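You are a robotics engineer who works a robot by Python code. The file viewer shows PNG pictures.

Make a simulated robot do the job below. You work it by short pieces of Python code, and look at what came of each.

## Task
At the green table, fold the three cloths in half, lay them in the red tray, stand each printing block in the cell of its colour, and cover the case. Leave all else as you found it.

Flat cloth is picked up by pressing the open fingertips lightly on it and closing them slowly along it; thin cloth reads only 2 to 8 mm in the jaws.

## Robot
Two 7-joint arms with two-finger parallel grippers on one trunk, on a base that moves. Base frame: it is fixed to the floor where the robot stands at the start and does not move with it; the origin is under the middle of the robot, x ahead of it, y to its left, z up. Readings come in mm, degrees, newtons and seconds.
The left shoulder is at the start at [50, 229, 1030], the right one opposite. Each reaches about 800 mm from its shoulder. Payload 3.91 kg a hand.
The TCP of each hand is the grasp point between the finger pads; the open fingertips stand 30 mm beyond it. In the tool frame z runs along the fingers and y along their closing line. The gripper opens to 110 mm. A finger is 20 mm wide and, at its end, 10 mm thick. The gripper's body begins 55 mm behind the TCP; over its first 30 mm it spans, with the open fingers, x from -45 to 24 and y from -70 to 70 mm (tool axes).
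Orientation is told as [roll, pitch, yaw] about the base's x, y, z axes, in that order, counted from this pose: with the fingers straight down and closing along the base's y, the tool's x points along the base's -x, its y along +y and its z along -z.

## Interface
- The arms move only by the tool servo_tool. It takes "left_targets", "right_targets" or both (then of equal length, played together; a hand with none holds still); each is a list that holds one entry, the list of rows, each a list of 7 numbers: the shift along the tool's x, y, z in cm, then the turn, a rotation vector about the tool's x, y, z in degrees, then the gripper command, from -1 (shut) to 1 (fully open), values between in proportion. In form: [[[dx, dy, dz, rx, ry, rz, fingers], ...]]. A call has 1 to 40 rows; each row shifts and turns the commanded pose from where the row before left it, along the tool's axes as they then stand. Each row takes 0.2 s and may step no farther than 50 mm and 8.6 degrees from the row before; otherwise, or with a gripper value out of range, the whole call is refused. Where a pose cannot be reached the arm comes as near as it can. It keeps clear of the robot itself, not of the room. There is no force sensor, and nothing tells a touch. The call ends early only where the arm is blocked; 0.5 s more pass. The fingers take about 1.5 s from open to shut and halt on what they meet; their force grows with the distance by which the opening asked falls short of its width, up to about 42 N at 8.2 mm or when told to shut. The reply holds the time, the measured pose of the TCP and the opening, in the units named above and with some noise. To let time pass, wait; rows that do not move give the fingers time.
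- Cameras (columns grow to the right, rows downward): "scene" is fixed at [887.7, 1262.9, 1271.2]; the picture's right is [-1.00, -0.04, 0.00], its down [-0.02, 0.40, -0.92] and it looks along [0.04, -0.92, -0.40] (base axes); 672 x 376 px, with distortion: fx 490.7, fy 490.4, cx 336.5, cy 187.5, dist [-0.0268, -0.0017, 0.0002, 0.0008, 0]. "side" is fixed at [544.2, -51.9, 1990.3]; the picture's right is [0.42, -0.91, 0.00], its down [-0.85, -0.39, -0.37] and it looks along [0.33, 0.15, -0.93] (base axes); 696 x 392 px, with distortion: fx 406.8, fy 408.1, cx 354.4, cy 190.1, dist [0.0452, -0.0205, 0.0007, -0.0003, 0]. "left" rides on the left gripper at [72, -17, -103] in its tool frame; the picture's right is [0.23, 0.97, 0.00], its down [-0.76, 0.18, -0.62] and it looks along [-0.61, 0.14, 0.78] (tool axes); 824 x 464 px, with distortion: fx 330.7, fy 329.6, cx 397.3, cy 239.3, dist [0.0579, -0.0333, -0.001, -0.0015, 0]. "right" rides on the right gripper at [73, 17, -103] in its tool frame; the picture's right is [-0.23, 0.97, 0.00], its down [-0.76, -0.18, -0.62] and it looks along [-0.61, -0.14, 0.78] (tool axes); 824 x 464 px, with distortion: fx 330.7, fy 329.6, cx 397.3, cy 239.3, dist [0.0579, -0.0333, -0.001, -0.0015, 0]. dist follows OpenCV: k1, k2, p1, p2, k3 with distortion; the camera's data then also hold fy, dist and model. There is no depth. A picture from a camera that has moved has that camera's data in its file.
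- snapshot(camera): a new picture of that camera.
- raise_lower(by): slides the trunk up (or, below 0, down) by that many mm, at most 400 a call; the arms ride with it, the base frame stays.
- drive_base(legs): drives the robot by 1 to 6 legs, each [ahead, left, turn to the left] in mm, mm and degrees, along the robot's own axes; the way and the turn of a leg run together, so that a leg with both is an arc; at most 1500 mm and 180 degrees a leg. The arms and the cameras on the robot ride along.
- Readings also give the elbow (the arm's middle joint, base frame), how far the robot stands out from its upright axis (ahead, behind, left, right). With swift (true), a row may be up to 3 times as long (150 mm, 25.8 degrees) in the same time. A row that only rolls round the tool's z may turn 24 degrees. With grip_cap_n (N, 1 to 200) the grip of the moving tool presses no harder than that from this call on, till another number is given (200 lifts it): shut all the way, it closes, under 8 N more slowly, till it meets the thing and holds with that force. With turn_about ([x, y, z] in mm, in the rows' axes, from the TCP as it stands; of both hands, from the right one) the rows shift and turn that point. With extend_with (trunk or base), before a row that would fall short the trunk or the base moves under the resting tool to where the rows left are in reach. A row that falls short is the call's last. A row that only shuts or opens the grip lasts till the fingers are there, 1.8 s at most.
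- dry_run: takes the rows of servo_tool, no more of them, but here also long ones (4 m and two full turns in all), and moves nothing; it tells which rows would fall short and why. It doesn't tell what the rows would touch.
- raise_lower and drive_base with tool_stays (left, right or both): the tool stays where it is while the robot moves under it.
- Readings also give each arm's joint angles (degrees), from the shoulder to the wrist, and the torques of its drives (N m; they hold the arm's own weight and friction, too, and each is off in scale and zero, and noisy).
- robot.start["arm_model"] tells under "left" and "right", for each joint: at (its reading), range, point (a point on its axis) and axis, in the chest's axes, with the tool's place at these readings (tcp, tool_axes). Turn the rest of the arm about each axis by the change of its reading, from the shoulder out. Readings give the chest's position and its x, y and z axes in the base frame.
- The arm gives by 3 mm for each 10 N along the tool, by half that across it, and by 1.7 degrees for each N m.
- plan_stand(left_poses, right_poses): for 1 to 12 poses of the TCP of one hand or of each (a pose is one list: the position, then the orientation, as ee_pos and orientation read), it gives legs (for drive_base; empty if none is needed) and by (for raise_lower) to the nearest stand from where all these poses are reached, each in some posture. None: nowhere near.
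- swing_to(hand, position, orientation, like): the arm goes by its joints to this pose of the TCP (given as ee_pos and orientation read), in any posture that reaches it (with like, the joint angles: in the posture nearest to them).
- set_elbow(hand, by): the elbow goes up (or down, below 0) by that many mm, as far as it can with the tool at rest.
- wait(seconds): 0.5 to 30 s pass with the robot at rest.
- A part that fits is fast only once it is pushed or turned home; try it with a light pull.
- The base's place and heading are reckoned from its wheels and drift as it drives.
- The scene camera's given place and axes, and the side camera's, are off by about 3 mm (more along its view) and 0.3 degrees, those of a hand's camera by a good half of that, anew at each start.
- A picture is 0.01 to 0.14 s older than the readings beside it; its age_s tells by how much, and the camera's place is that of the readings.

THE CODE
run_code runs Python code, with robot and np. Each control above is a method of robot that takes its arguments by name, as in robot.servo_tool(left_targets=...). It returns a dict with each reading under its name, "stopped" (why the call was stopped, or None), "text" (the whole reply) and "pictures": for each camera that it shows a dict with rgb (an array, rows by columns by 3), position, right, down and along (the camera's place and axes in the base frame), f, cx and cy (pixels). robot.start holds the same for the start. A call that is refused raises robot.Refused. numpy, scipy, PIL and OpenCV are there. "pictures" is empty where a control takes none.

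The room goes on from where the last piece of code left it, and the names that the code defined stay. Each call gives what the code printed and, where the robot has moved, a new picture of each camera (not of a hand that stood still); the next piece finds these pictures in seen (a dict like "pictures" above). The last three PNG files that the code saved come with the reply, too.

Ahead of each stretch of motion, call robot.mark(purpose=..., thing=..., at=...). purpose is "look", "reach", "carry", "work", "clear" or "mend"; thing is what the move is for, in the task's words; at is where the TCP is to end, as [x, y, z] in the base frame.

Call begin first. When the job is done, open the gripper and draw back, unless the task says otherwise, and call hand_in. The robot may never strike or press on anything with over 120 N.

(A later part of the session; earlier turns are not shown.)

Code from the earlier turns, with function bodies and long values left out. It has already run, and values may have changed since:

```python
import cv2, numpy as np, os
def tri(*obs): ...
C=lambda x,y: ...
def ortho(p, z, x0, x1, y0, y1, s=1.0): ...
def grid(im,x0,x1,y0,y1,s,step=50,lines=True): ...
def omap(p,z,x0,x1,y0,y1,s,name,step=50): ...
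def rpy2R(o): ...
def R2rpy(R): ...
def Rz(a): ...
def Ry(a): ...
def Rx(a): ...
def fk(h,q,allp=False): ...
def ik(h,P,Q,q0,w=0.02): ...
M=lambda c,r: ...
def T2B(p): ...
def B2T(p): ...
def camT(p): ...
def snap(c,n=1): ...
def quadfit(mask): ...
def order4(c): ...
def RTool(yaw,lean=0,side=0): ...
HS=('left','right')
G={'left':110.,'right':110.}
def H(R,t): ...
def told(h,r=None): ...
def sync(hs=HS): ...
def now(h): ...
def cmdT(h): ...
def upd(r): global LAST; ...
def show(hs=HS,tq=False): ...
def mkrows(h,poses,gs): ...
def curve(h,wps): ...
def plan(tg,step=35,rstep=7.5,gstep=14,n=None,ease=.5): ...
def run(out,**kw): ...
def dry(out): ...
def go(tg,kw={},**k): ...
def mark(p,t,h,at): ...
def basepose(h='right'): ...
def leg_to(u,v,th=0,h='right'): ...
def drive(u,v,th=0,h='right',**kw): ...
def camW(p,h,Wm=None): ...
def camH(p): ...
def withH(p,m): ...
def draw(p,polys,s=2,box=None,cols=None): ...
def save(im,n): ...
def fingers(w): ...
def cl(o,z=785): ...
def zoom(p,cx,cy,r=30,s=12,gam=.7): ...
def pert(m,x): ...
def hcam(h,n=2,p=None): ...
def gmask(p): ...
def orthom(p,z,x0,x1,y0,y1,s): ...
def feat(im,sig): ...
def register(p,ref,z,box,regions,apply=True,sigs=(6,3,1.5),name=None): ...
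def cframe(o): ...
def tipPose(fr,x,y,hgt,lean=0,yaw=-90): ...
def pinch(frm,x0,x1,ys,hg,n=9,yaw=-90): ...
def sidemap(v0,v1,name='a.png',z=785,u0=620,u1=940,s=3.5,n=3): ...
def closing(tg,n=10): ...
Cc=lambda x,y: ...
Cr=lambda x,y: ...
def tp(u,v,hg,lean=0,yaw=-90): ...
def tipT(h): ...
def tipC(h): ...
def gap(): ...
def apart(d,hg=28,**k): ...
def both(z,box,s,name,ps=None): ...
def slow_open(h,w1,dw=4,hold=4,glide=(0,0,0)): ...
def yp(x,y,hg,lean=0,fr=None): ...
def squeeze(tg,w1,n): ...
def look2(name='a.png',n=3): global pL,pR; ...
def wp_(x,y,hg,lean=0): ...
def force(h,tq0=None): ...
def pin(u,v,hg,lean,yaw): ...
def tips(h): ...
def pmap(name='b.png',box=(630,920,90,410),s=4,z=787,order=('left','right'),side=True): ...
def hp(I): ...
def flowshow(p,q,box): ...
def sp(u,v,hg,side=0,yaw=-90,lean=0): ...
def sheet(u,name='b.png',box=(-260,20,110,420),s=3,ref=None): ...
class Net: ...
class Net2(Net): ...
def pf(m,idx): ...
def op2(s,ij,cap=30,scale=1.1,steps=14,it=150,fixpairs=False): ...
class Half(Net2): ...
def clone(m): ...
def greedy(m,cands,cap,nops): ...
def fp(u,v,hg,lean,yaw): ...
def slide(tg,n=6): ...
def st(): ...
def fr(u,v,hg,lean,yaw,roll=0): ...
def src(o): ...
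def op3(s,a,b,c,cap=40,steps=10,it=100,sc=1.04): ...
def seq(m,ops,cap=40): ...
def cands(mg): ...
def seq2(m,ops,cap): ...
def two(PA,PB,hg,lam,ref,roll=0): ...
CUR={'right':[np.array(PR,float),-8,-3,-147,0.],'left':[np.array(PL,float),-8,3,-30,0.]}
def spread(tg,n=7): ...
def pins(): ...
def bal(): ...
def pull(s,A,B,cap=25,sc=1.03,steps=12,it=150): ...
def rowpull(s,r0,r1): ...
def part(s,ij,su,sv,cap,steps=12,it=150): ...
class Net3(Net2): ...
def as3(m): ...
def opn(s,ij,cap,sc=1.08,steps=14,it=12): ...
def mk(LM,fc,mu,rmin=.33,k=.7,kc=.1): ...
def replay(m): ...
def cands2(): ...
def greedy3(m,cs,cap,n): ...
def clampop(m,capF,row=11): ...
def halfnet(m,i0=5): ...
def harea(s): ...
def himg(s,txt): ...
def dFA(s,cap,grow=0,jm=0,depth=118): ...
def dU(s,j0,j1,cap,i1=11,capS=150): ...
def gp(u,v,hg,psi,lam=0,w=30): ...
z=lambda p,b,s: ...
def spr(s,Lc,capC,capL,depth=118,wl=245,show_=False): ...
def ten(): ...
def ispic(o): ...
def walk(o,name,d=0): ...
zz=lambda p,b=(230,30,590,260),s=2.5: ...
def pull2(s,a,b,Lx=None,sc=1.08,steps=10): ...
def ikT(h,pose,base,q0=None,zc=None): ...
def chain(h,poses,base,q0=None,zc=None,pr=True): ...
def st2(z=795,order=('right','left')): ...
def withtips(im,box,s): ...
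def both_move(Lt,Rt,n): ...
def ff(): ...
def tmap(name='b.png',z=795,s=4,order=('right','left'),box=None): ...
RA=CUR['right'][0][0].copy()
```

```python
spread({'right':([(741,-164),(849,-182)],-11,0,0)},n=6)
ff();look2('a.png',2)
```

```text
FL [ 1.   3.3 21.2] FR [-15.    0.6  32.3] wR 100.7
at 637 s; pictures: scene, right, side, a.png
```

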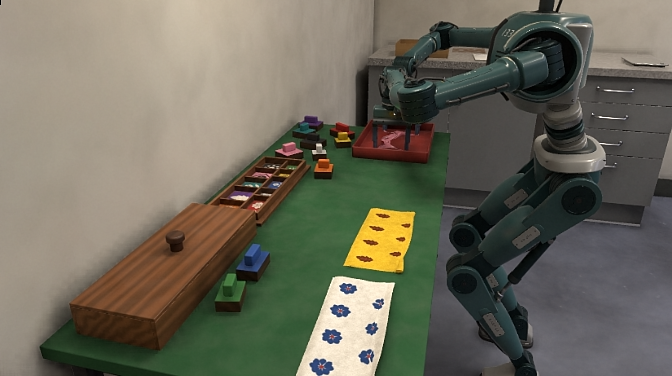

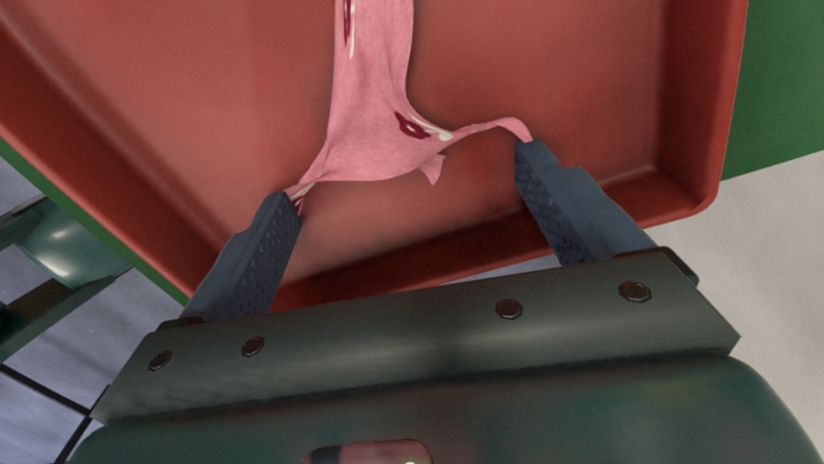

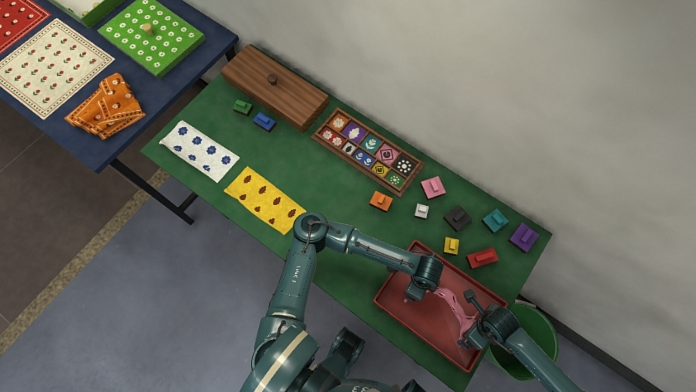

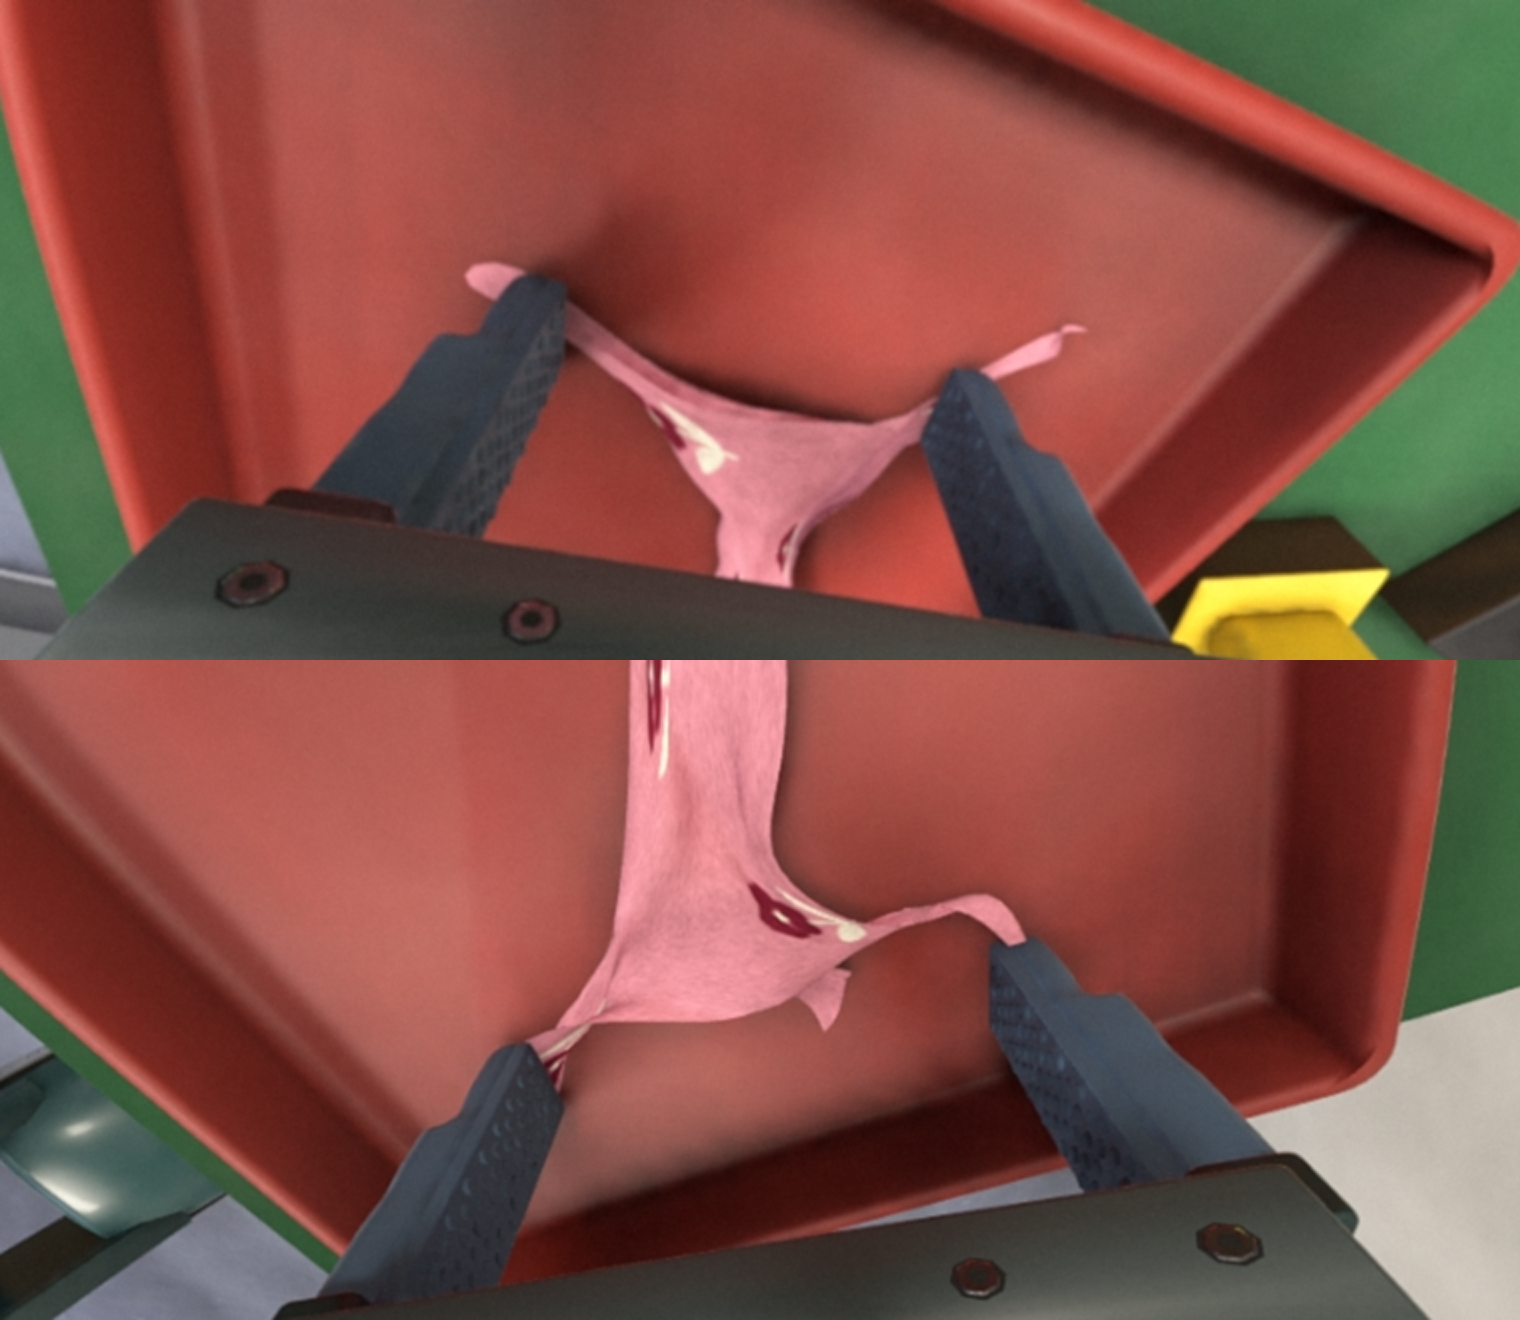

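```python
tmap('b.png',793,8,box=(710,890,-215,-90));show()
```

```text
left T [793.2  22.7 823.7] rpy [  0.8  -0.3 -83.6] lag [ 0.2 -0.3 12.7] w 82.3 q [ 72.9  29.6 -84.5 105.1  74.4 -90.6  -8. ] elb [ 700.  309. 1012.] 
right T [ 790.7 -169.7  823.6] rpy [ -0.4   0.2 -99.8] lag [-4.3  3.3 19.7] w 100.7 q [  87.9   35.7 -102.5  108.3  -95.3   77.3   -7.1] elb [ 692. -446. 1078.] 
t 637.1 chest [ 376.4  -50.3 1092.5]
at 637 s; pictures: b.png
```

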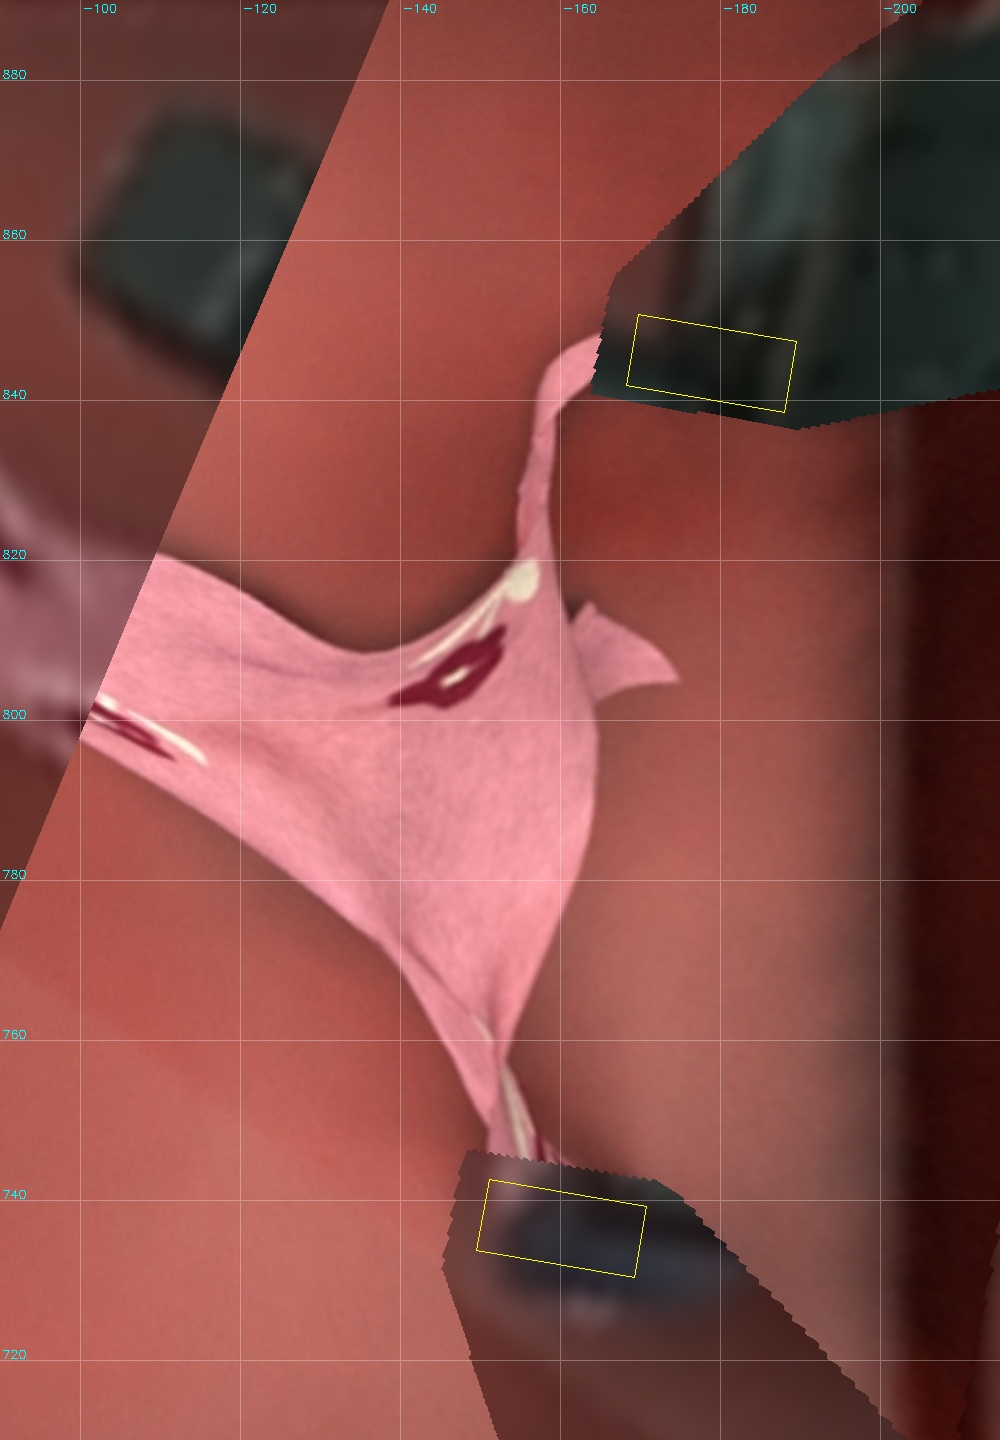

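```python
mark('mend','pink cloth: pin the lower corner again','right',[772,-167,805])
PA,PB=(739,-158),(806,-175)
cur=CUR['right'][0];ref=CUR['right'][3]
act=[np.mean(q,0)[:2] for q in tips('right')];print(act)
act=sorted(act,key=lambda a:a[0])
go({'right':[two(act[0],act[1],6,0,ref),two(act[0],act[1],19,0,ref),two(PA,PB,19,0,ref)]},step=14,gstep=12,ease=.3)
CUR['right']=[np.array([PA,PB],float),19,0,ref,0]
look2('a.png',2);tmap('b.png',793,8,box=(710,890,-215,-90));show()
```

```text
[array([ 736.4, -160.2]), array([ 844.5, -178.9])]
left T [794.4  21.8 823.6] rpy [  0.8  -0.3 -83.7] lag [ 1.4 -1.2 12.6] w 82.3 q [ 73.   29.6 -84.5 105.4  74.3 -90.6  -7.8] elb [ 701.  309. 1013.] 
right T [ 773.6 -167.3  834. ] rpy [   0.3   -0.1 -104.2] lag [ 1.1 -0.8  0. ] w 60.7 q [  89.7   36.3 -102.9  113.3  -95.7   78.2    1.8] elb [ 691. -448. 1087.] 
t 639.8 chest [ 378.9  -51.1 1093.1]
at 640 s; pictures: scene, right, side, a.png, b.png
```

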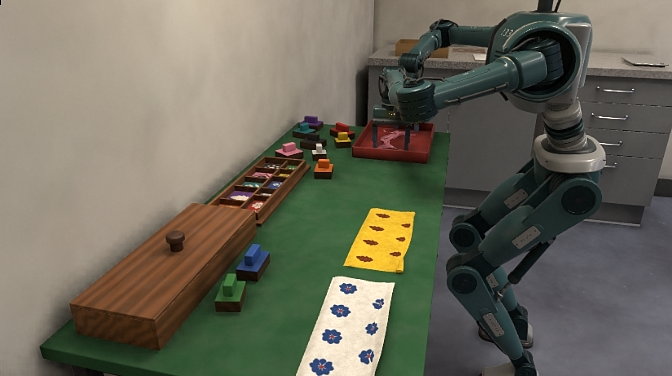

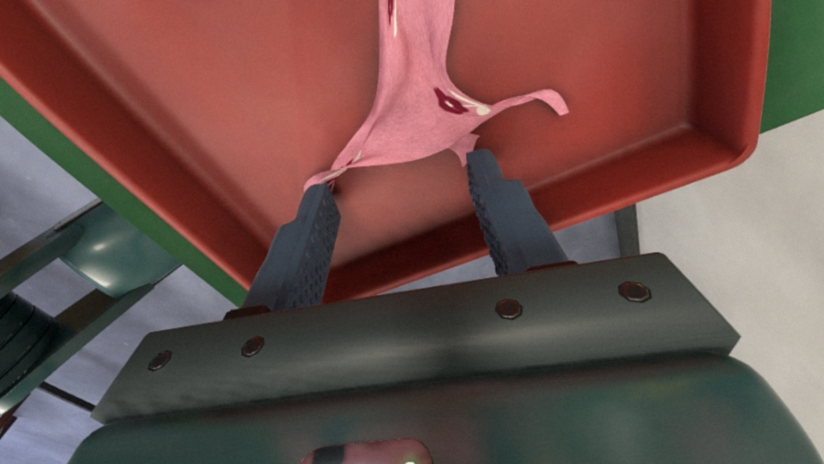

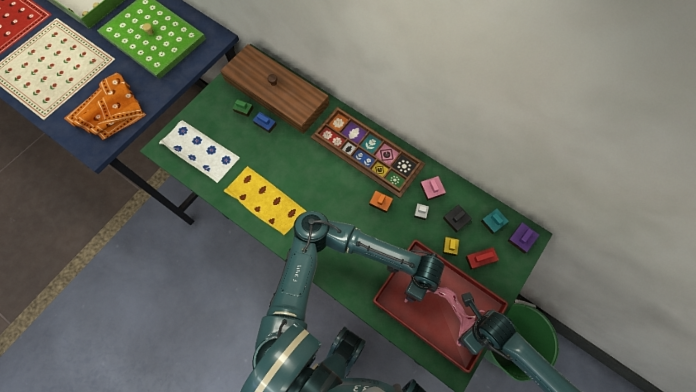

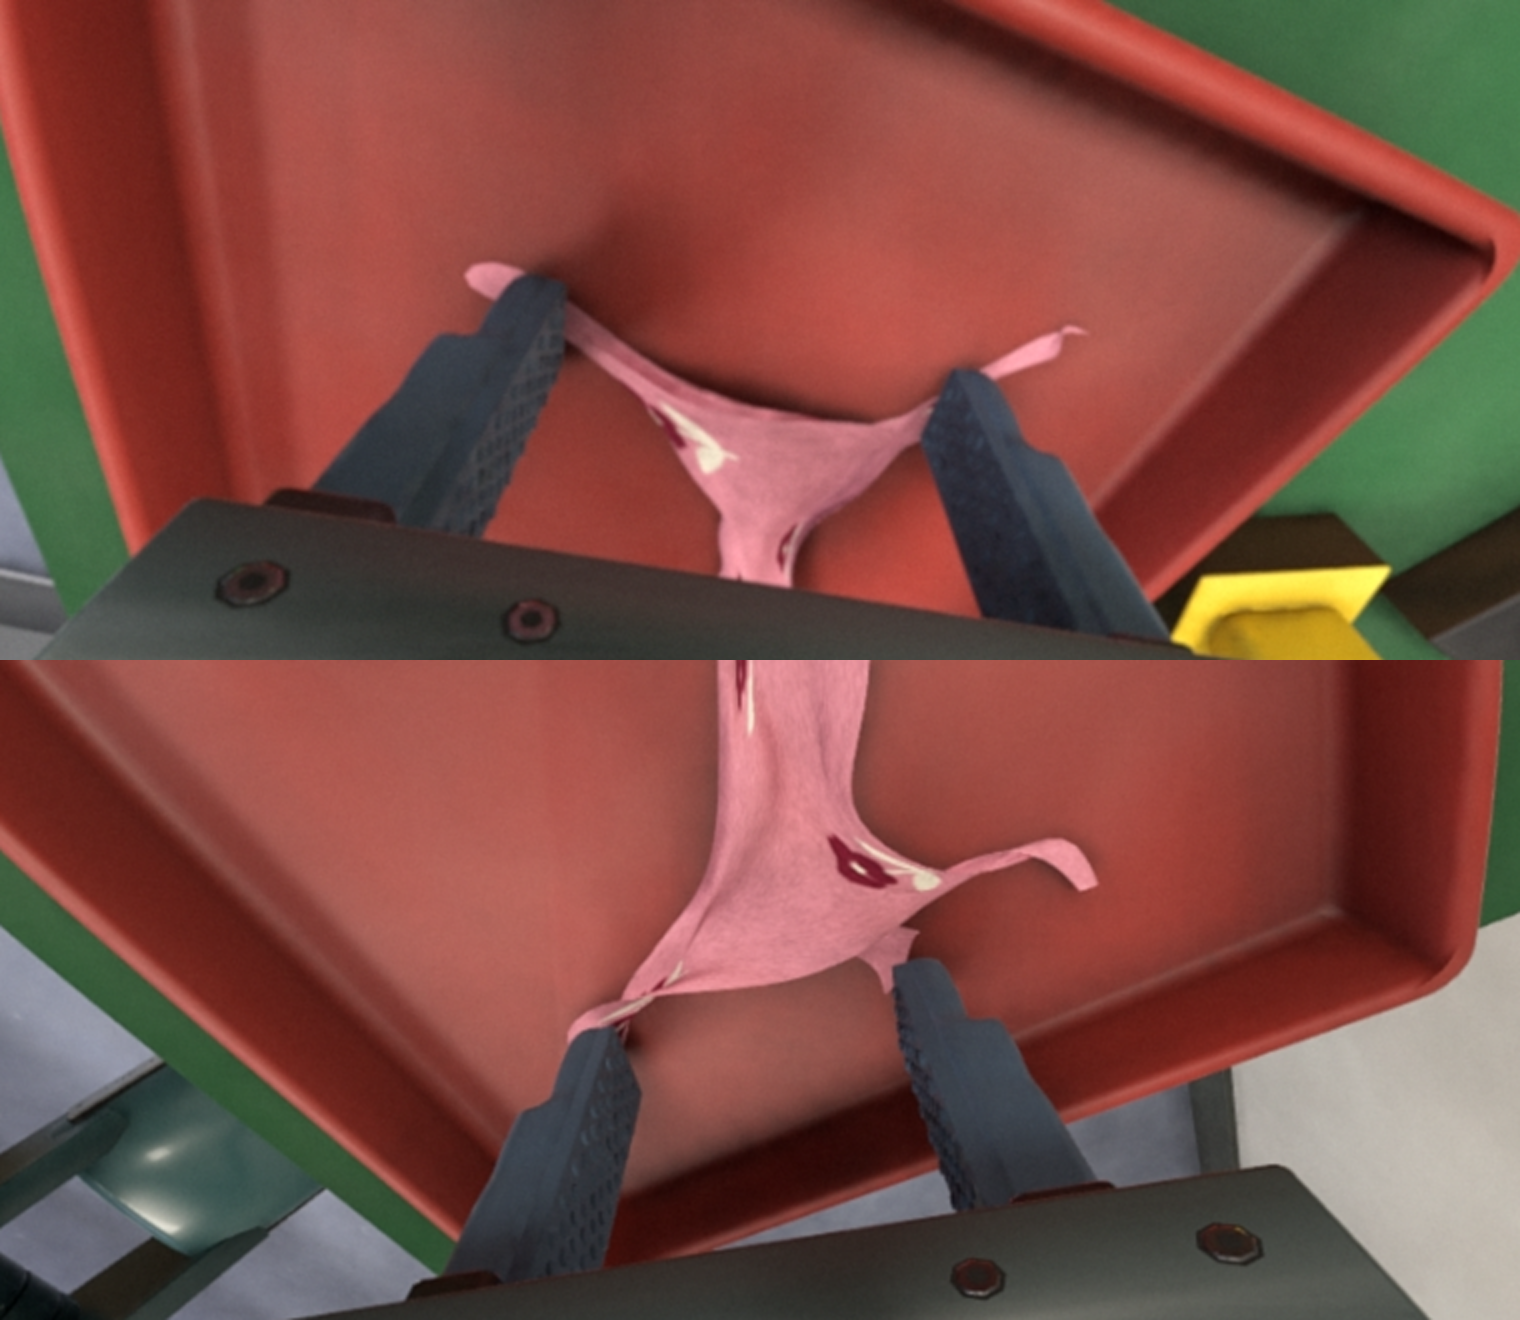

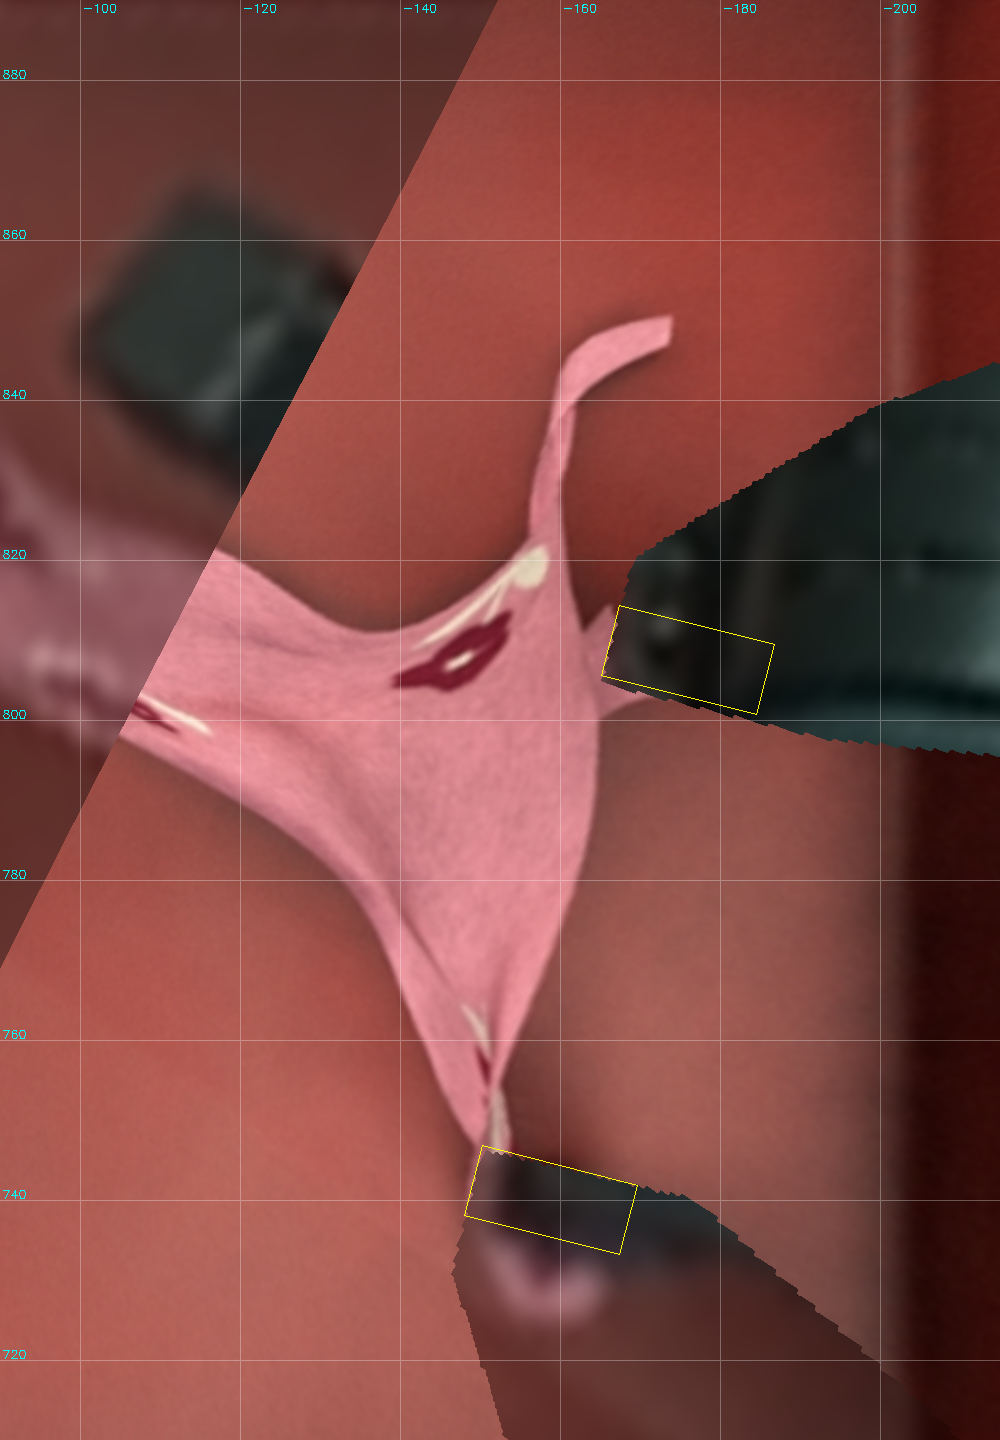

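```python
PA,PB=(739,-153.5),(802,-172.5)
spread({'right':([PA,PB],12,0,0)},n=2)
spread({'right':([PA,PB],-20,0,0)},n=4)
ff();look2('a.png',2)
```

```text
STOPPED: stopped in row 4 (right hand): the arm was blocked; the commanded pose is now the measured one
clock: 642.6
left_ee_pos: [784.8, -141.7, 818.0]
left_orientation: [0.8, -0.4, -94.8]
left_width: 82.3
left_joint angles: [73.2, 29.7, -84.3, 105.1, 74.5, -90.7, -8.1]
left_joint torques: [10.66, 0.56, 3.01, 1.41, 0.08, -0.29, 0.37]
left_elbow: [747.1, 158.0, 1005.9]
right_ee_pos: [721.9, -323.7, 818.4]
right_orientation: [-0.2, 0.1, -118.7]
right_width: 56.8
right_joint angles: [88.2, 35.5, -102.6, 112.0, -96.2, 77.9, 3.7]
right_joint torques: [7.53, -1.47, 3.47, 0.7, 0.47, 0.03, 0.11]
right_elbow: [581.9, -582.0, 1073.1]
right joints allow a turn about the tool's z of: [170.0, -170.0]
trunk travel left (down, up): [-308.0, 195.0]
robot x, y, heading: [357.7, -127.7, -12.1]
stands out: [470.0, 300.0, 420.0, 460.0]
chest position: [358.0, -131.2, 1085.1]
chest axes: [[0.9775, -0.2111, 0.0012], [0.2111, 0.9775, 0.0], [-0.0012, 0.0003, 1.0]]
stopped in row 4 (right hand): the arm was blocked; the commanded pose is now the measured one
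Traceback (most recent call last):
  File "code210", line 3, in <module>
    spread({'right':([PA,PB],-20,0,0)},n=4)
    ~~~~~~^^^^^^^^^^^^^^^^^^^^^^^^^^^^^^^^^
  File "code125", line 11, in spread
    return run(out)
  File "code7", line 57, in run
    raise RuntimeError('stopped')
RuntimeError: stopped
at 643 s; pictures: scene, right, left, side
```

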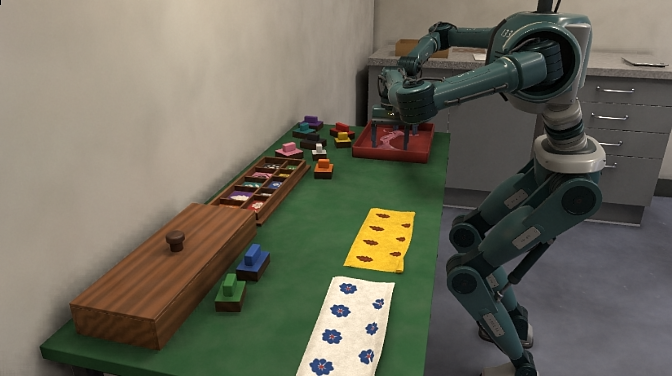

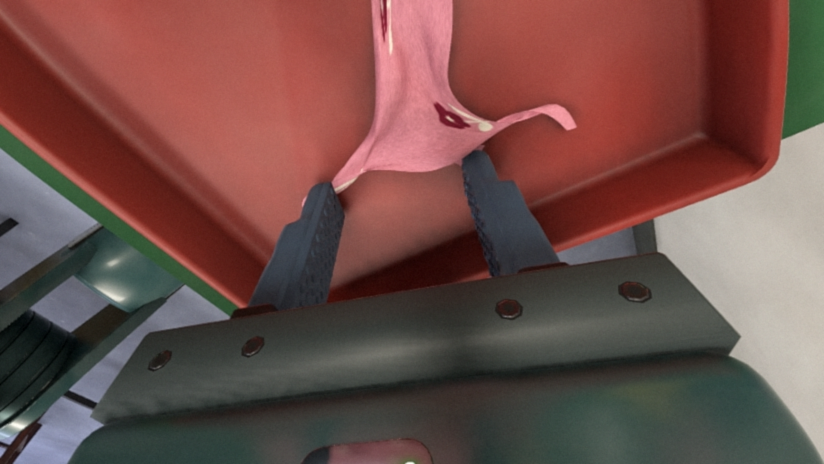

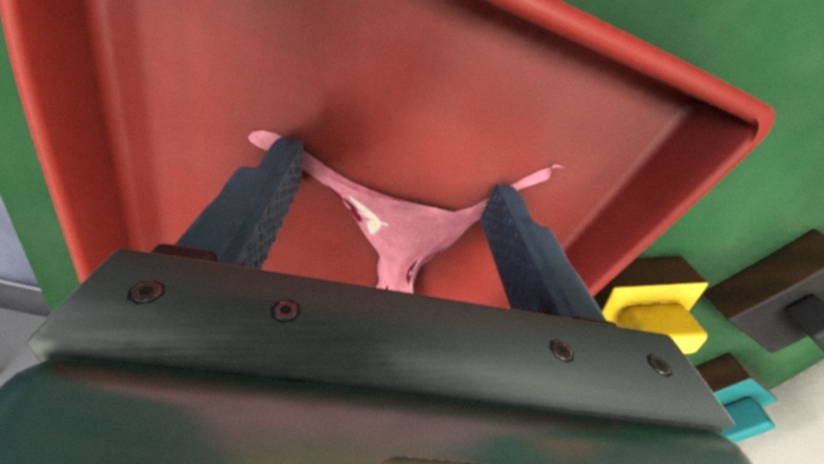

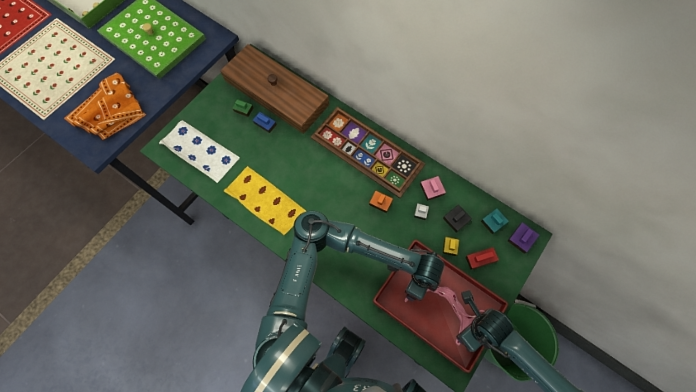

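```python
ff();show()
```

```text
FL [ 0.1 -0.6  4.2] FR [ 0.4 -2.8  6. ] wR 56.8
left T [797.2  22.5 824. ] rpy [  0.8  -0.4 -83.5] lag [ 4.2 -0.5 13. ] w 82.3 q [ 73.2  29.7 -84.3 105.1  74.5 -90.7  -8.1] elb [ 701.  309. 1012.] 
right T [ 775.8 -162.7  824.5] rpy [  -0.2    0.1 -106.6] lag [0. 0. 0.] w 56.8 q [  88.2   35.5 -102.6  112.   -96.2   77.9    3.7] elb [ 693. -445. 1079.] 
t 642.6 chest [ 379.6  -50.7 1091.2]
at 643 s; pictures: none, as the robot has not moved
```

```python
sync()
for h in HS:
    act=sorted([np.mean(q,0)[:2] for q in tips(h)],key=lambda a:a[0]);print(h,act)
    d=act[1]-act[0];d=d/np.linalg.norm(d)*(G[h]+8.5)/2;c=(act[0]+act[1])/2
    CUR[h]=[np.array([c-d,c+d]),9,0,CUR[h][3],0]
sh=np.array([-2.5,0])
spread({'left':(CUR['left'][0]+sh,-3,0,0),'right':(CUR['right'][0]+sh,-11,0,-1)},n=4)
ff();show()
RA,RB=CUR['right'][0]
spread({'right':([RA,RB+np.array([26,-3])],-11,0,-1)},n=6)
ff();look2('a.png',2)
```

```text
left [array([752.3,  17.2]), array([843. ,  27.6])]
right [array([ 744.2, -153.2]), array([ 807.2, -172. ])]
FL [ 2.3  4.7 24.8] FR [ -3.  -10.4  42.5] wR 56.8
left T [796.8  22.6 823.6] rpy [  0.8  -0.2 -83.5] lag [ 1.6  0.2 11.6] w 82.3 q [ 72.8  29.4 -84.4 104.3  74.3 -90.6  -8.5] elb [ 701.  308. 1013.] 
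right T [ 775.4 -162.5  824.1] rpy [   0.     0.6 -106.6] lag [ 1.7  0.3 20.2] w 56.8 q [  87.4   35.6 -102.5  111.6  -97.    77.3    3.5] elb [ 692. -446. 1077.] 
t 643.9 chest [ 376.5  -50.7 1093.6]
FL [ 2.2  5.5 24.9] FR [-8.8 -5.1 41.4] wR 82.1
at 646 s; pictures: scene, right, side, a.png
```

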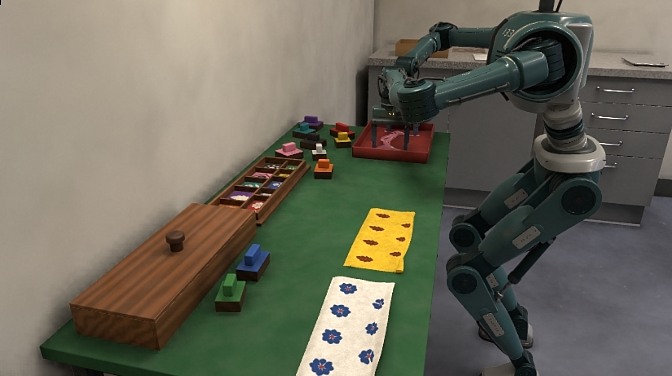

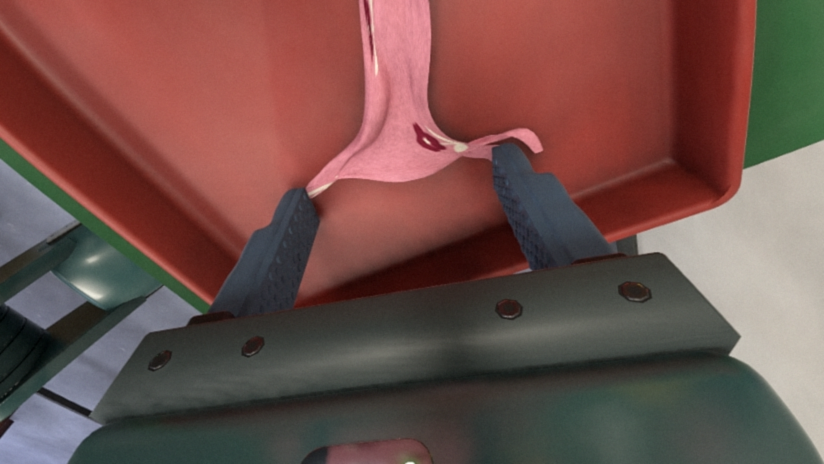

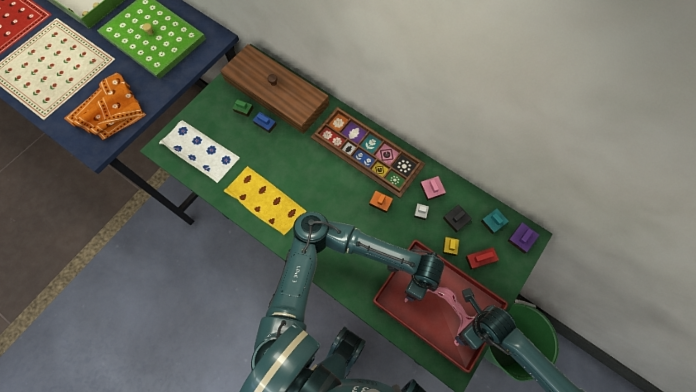

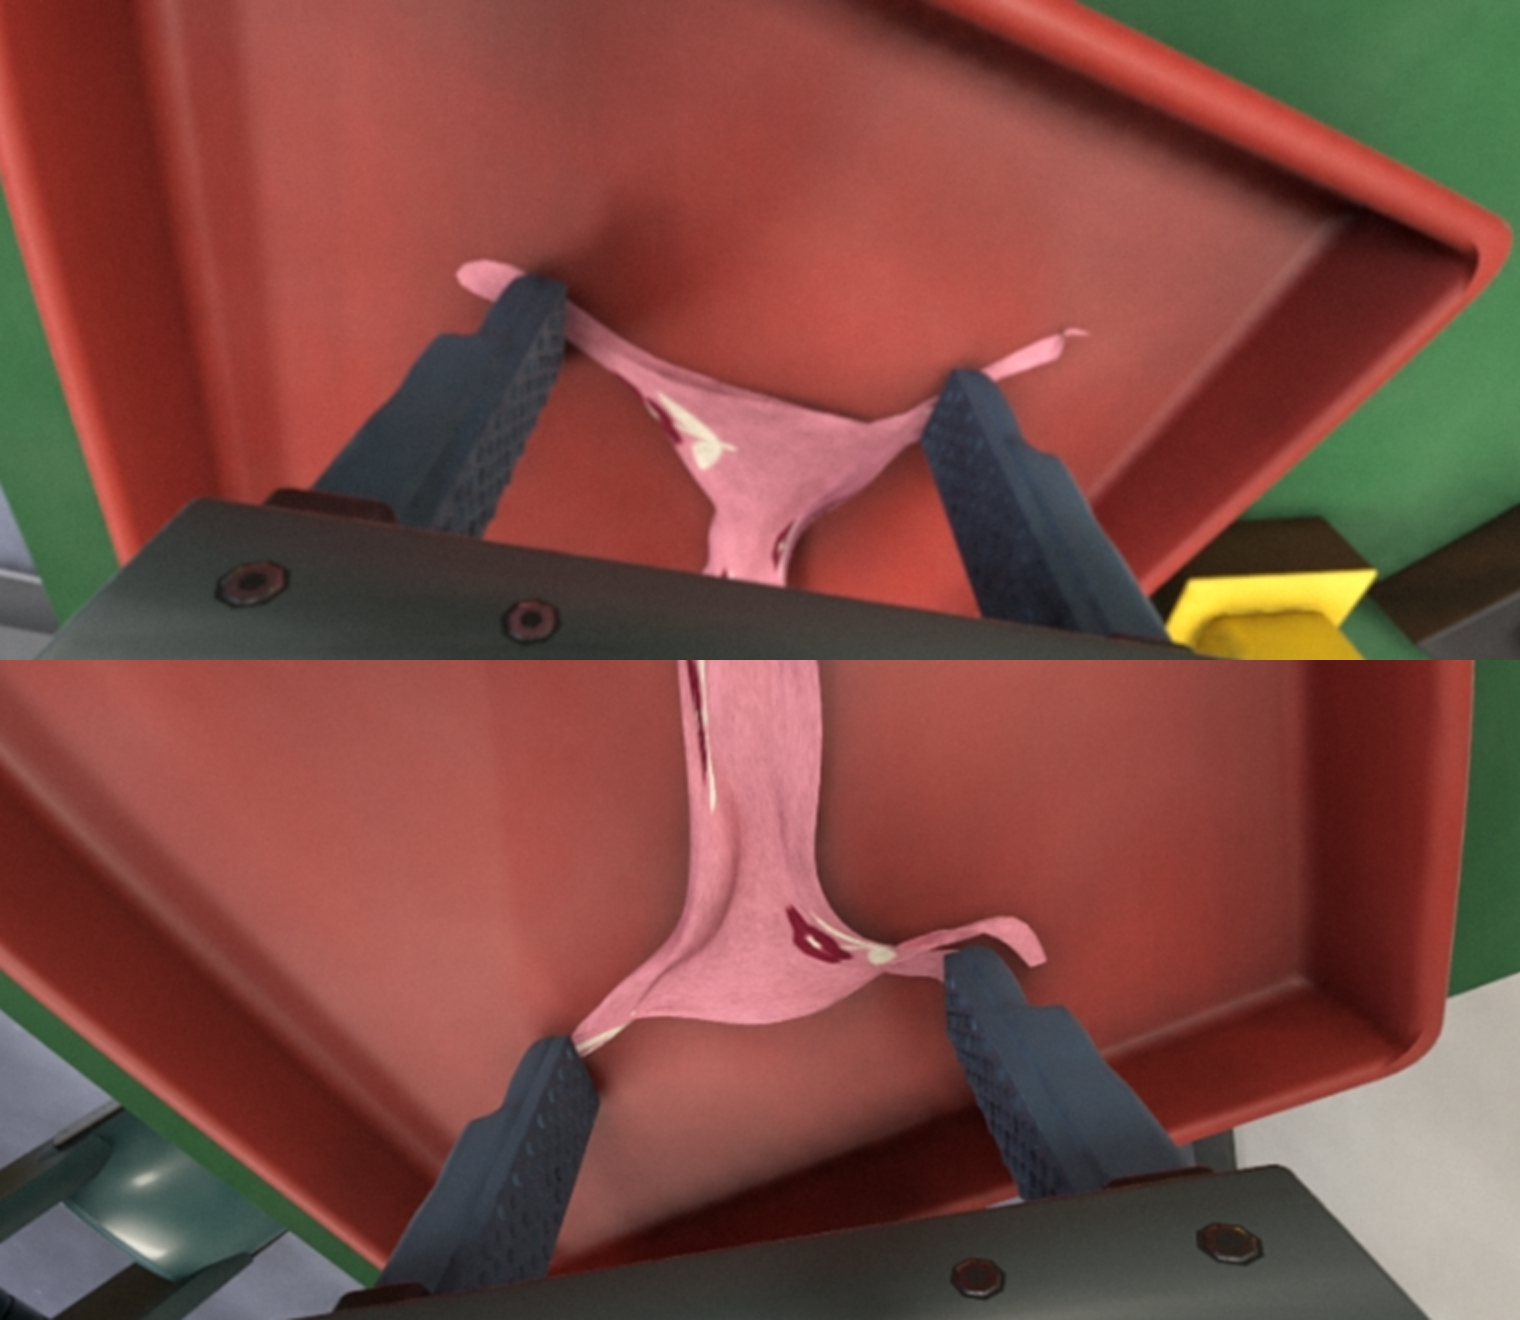

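```python
RA,RB=CUR['right'][0]
spread({'right':([RA+np.array([-6,-12]),RB+np.array([19,-4])],-11,0,-.5)},n=6)
ff();look2('a.png',2);tmap('b.png',793,5)
```

```text
FL [ 2.2  2.2 22.7] FR [-4.7  8.  34.5] wR 104.9
at 650 s; pictures: scene, right, side, a.png, b.png
```

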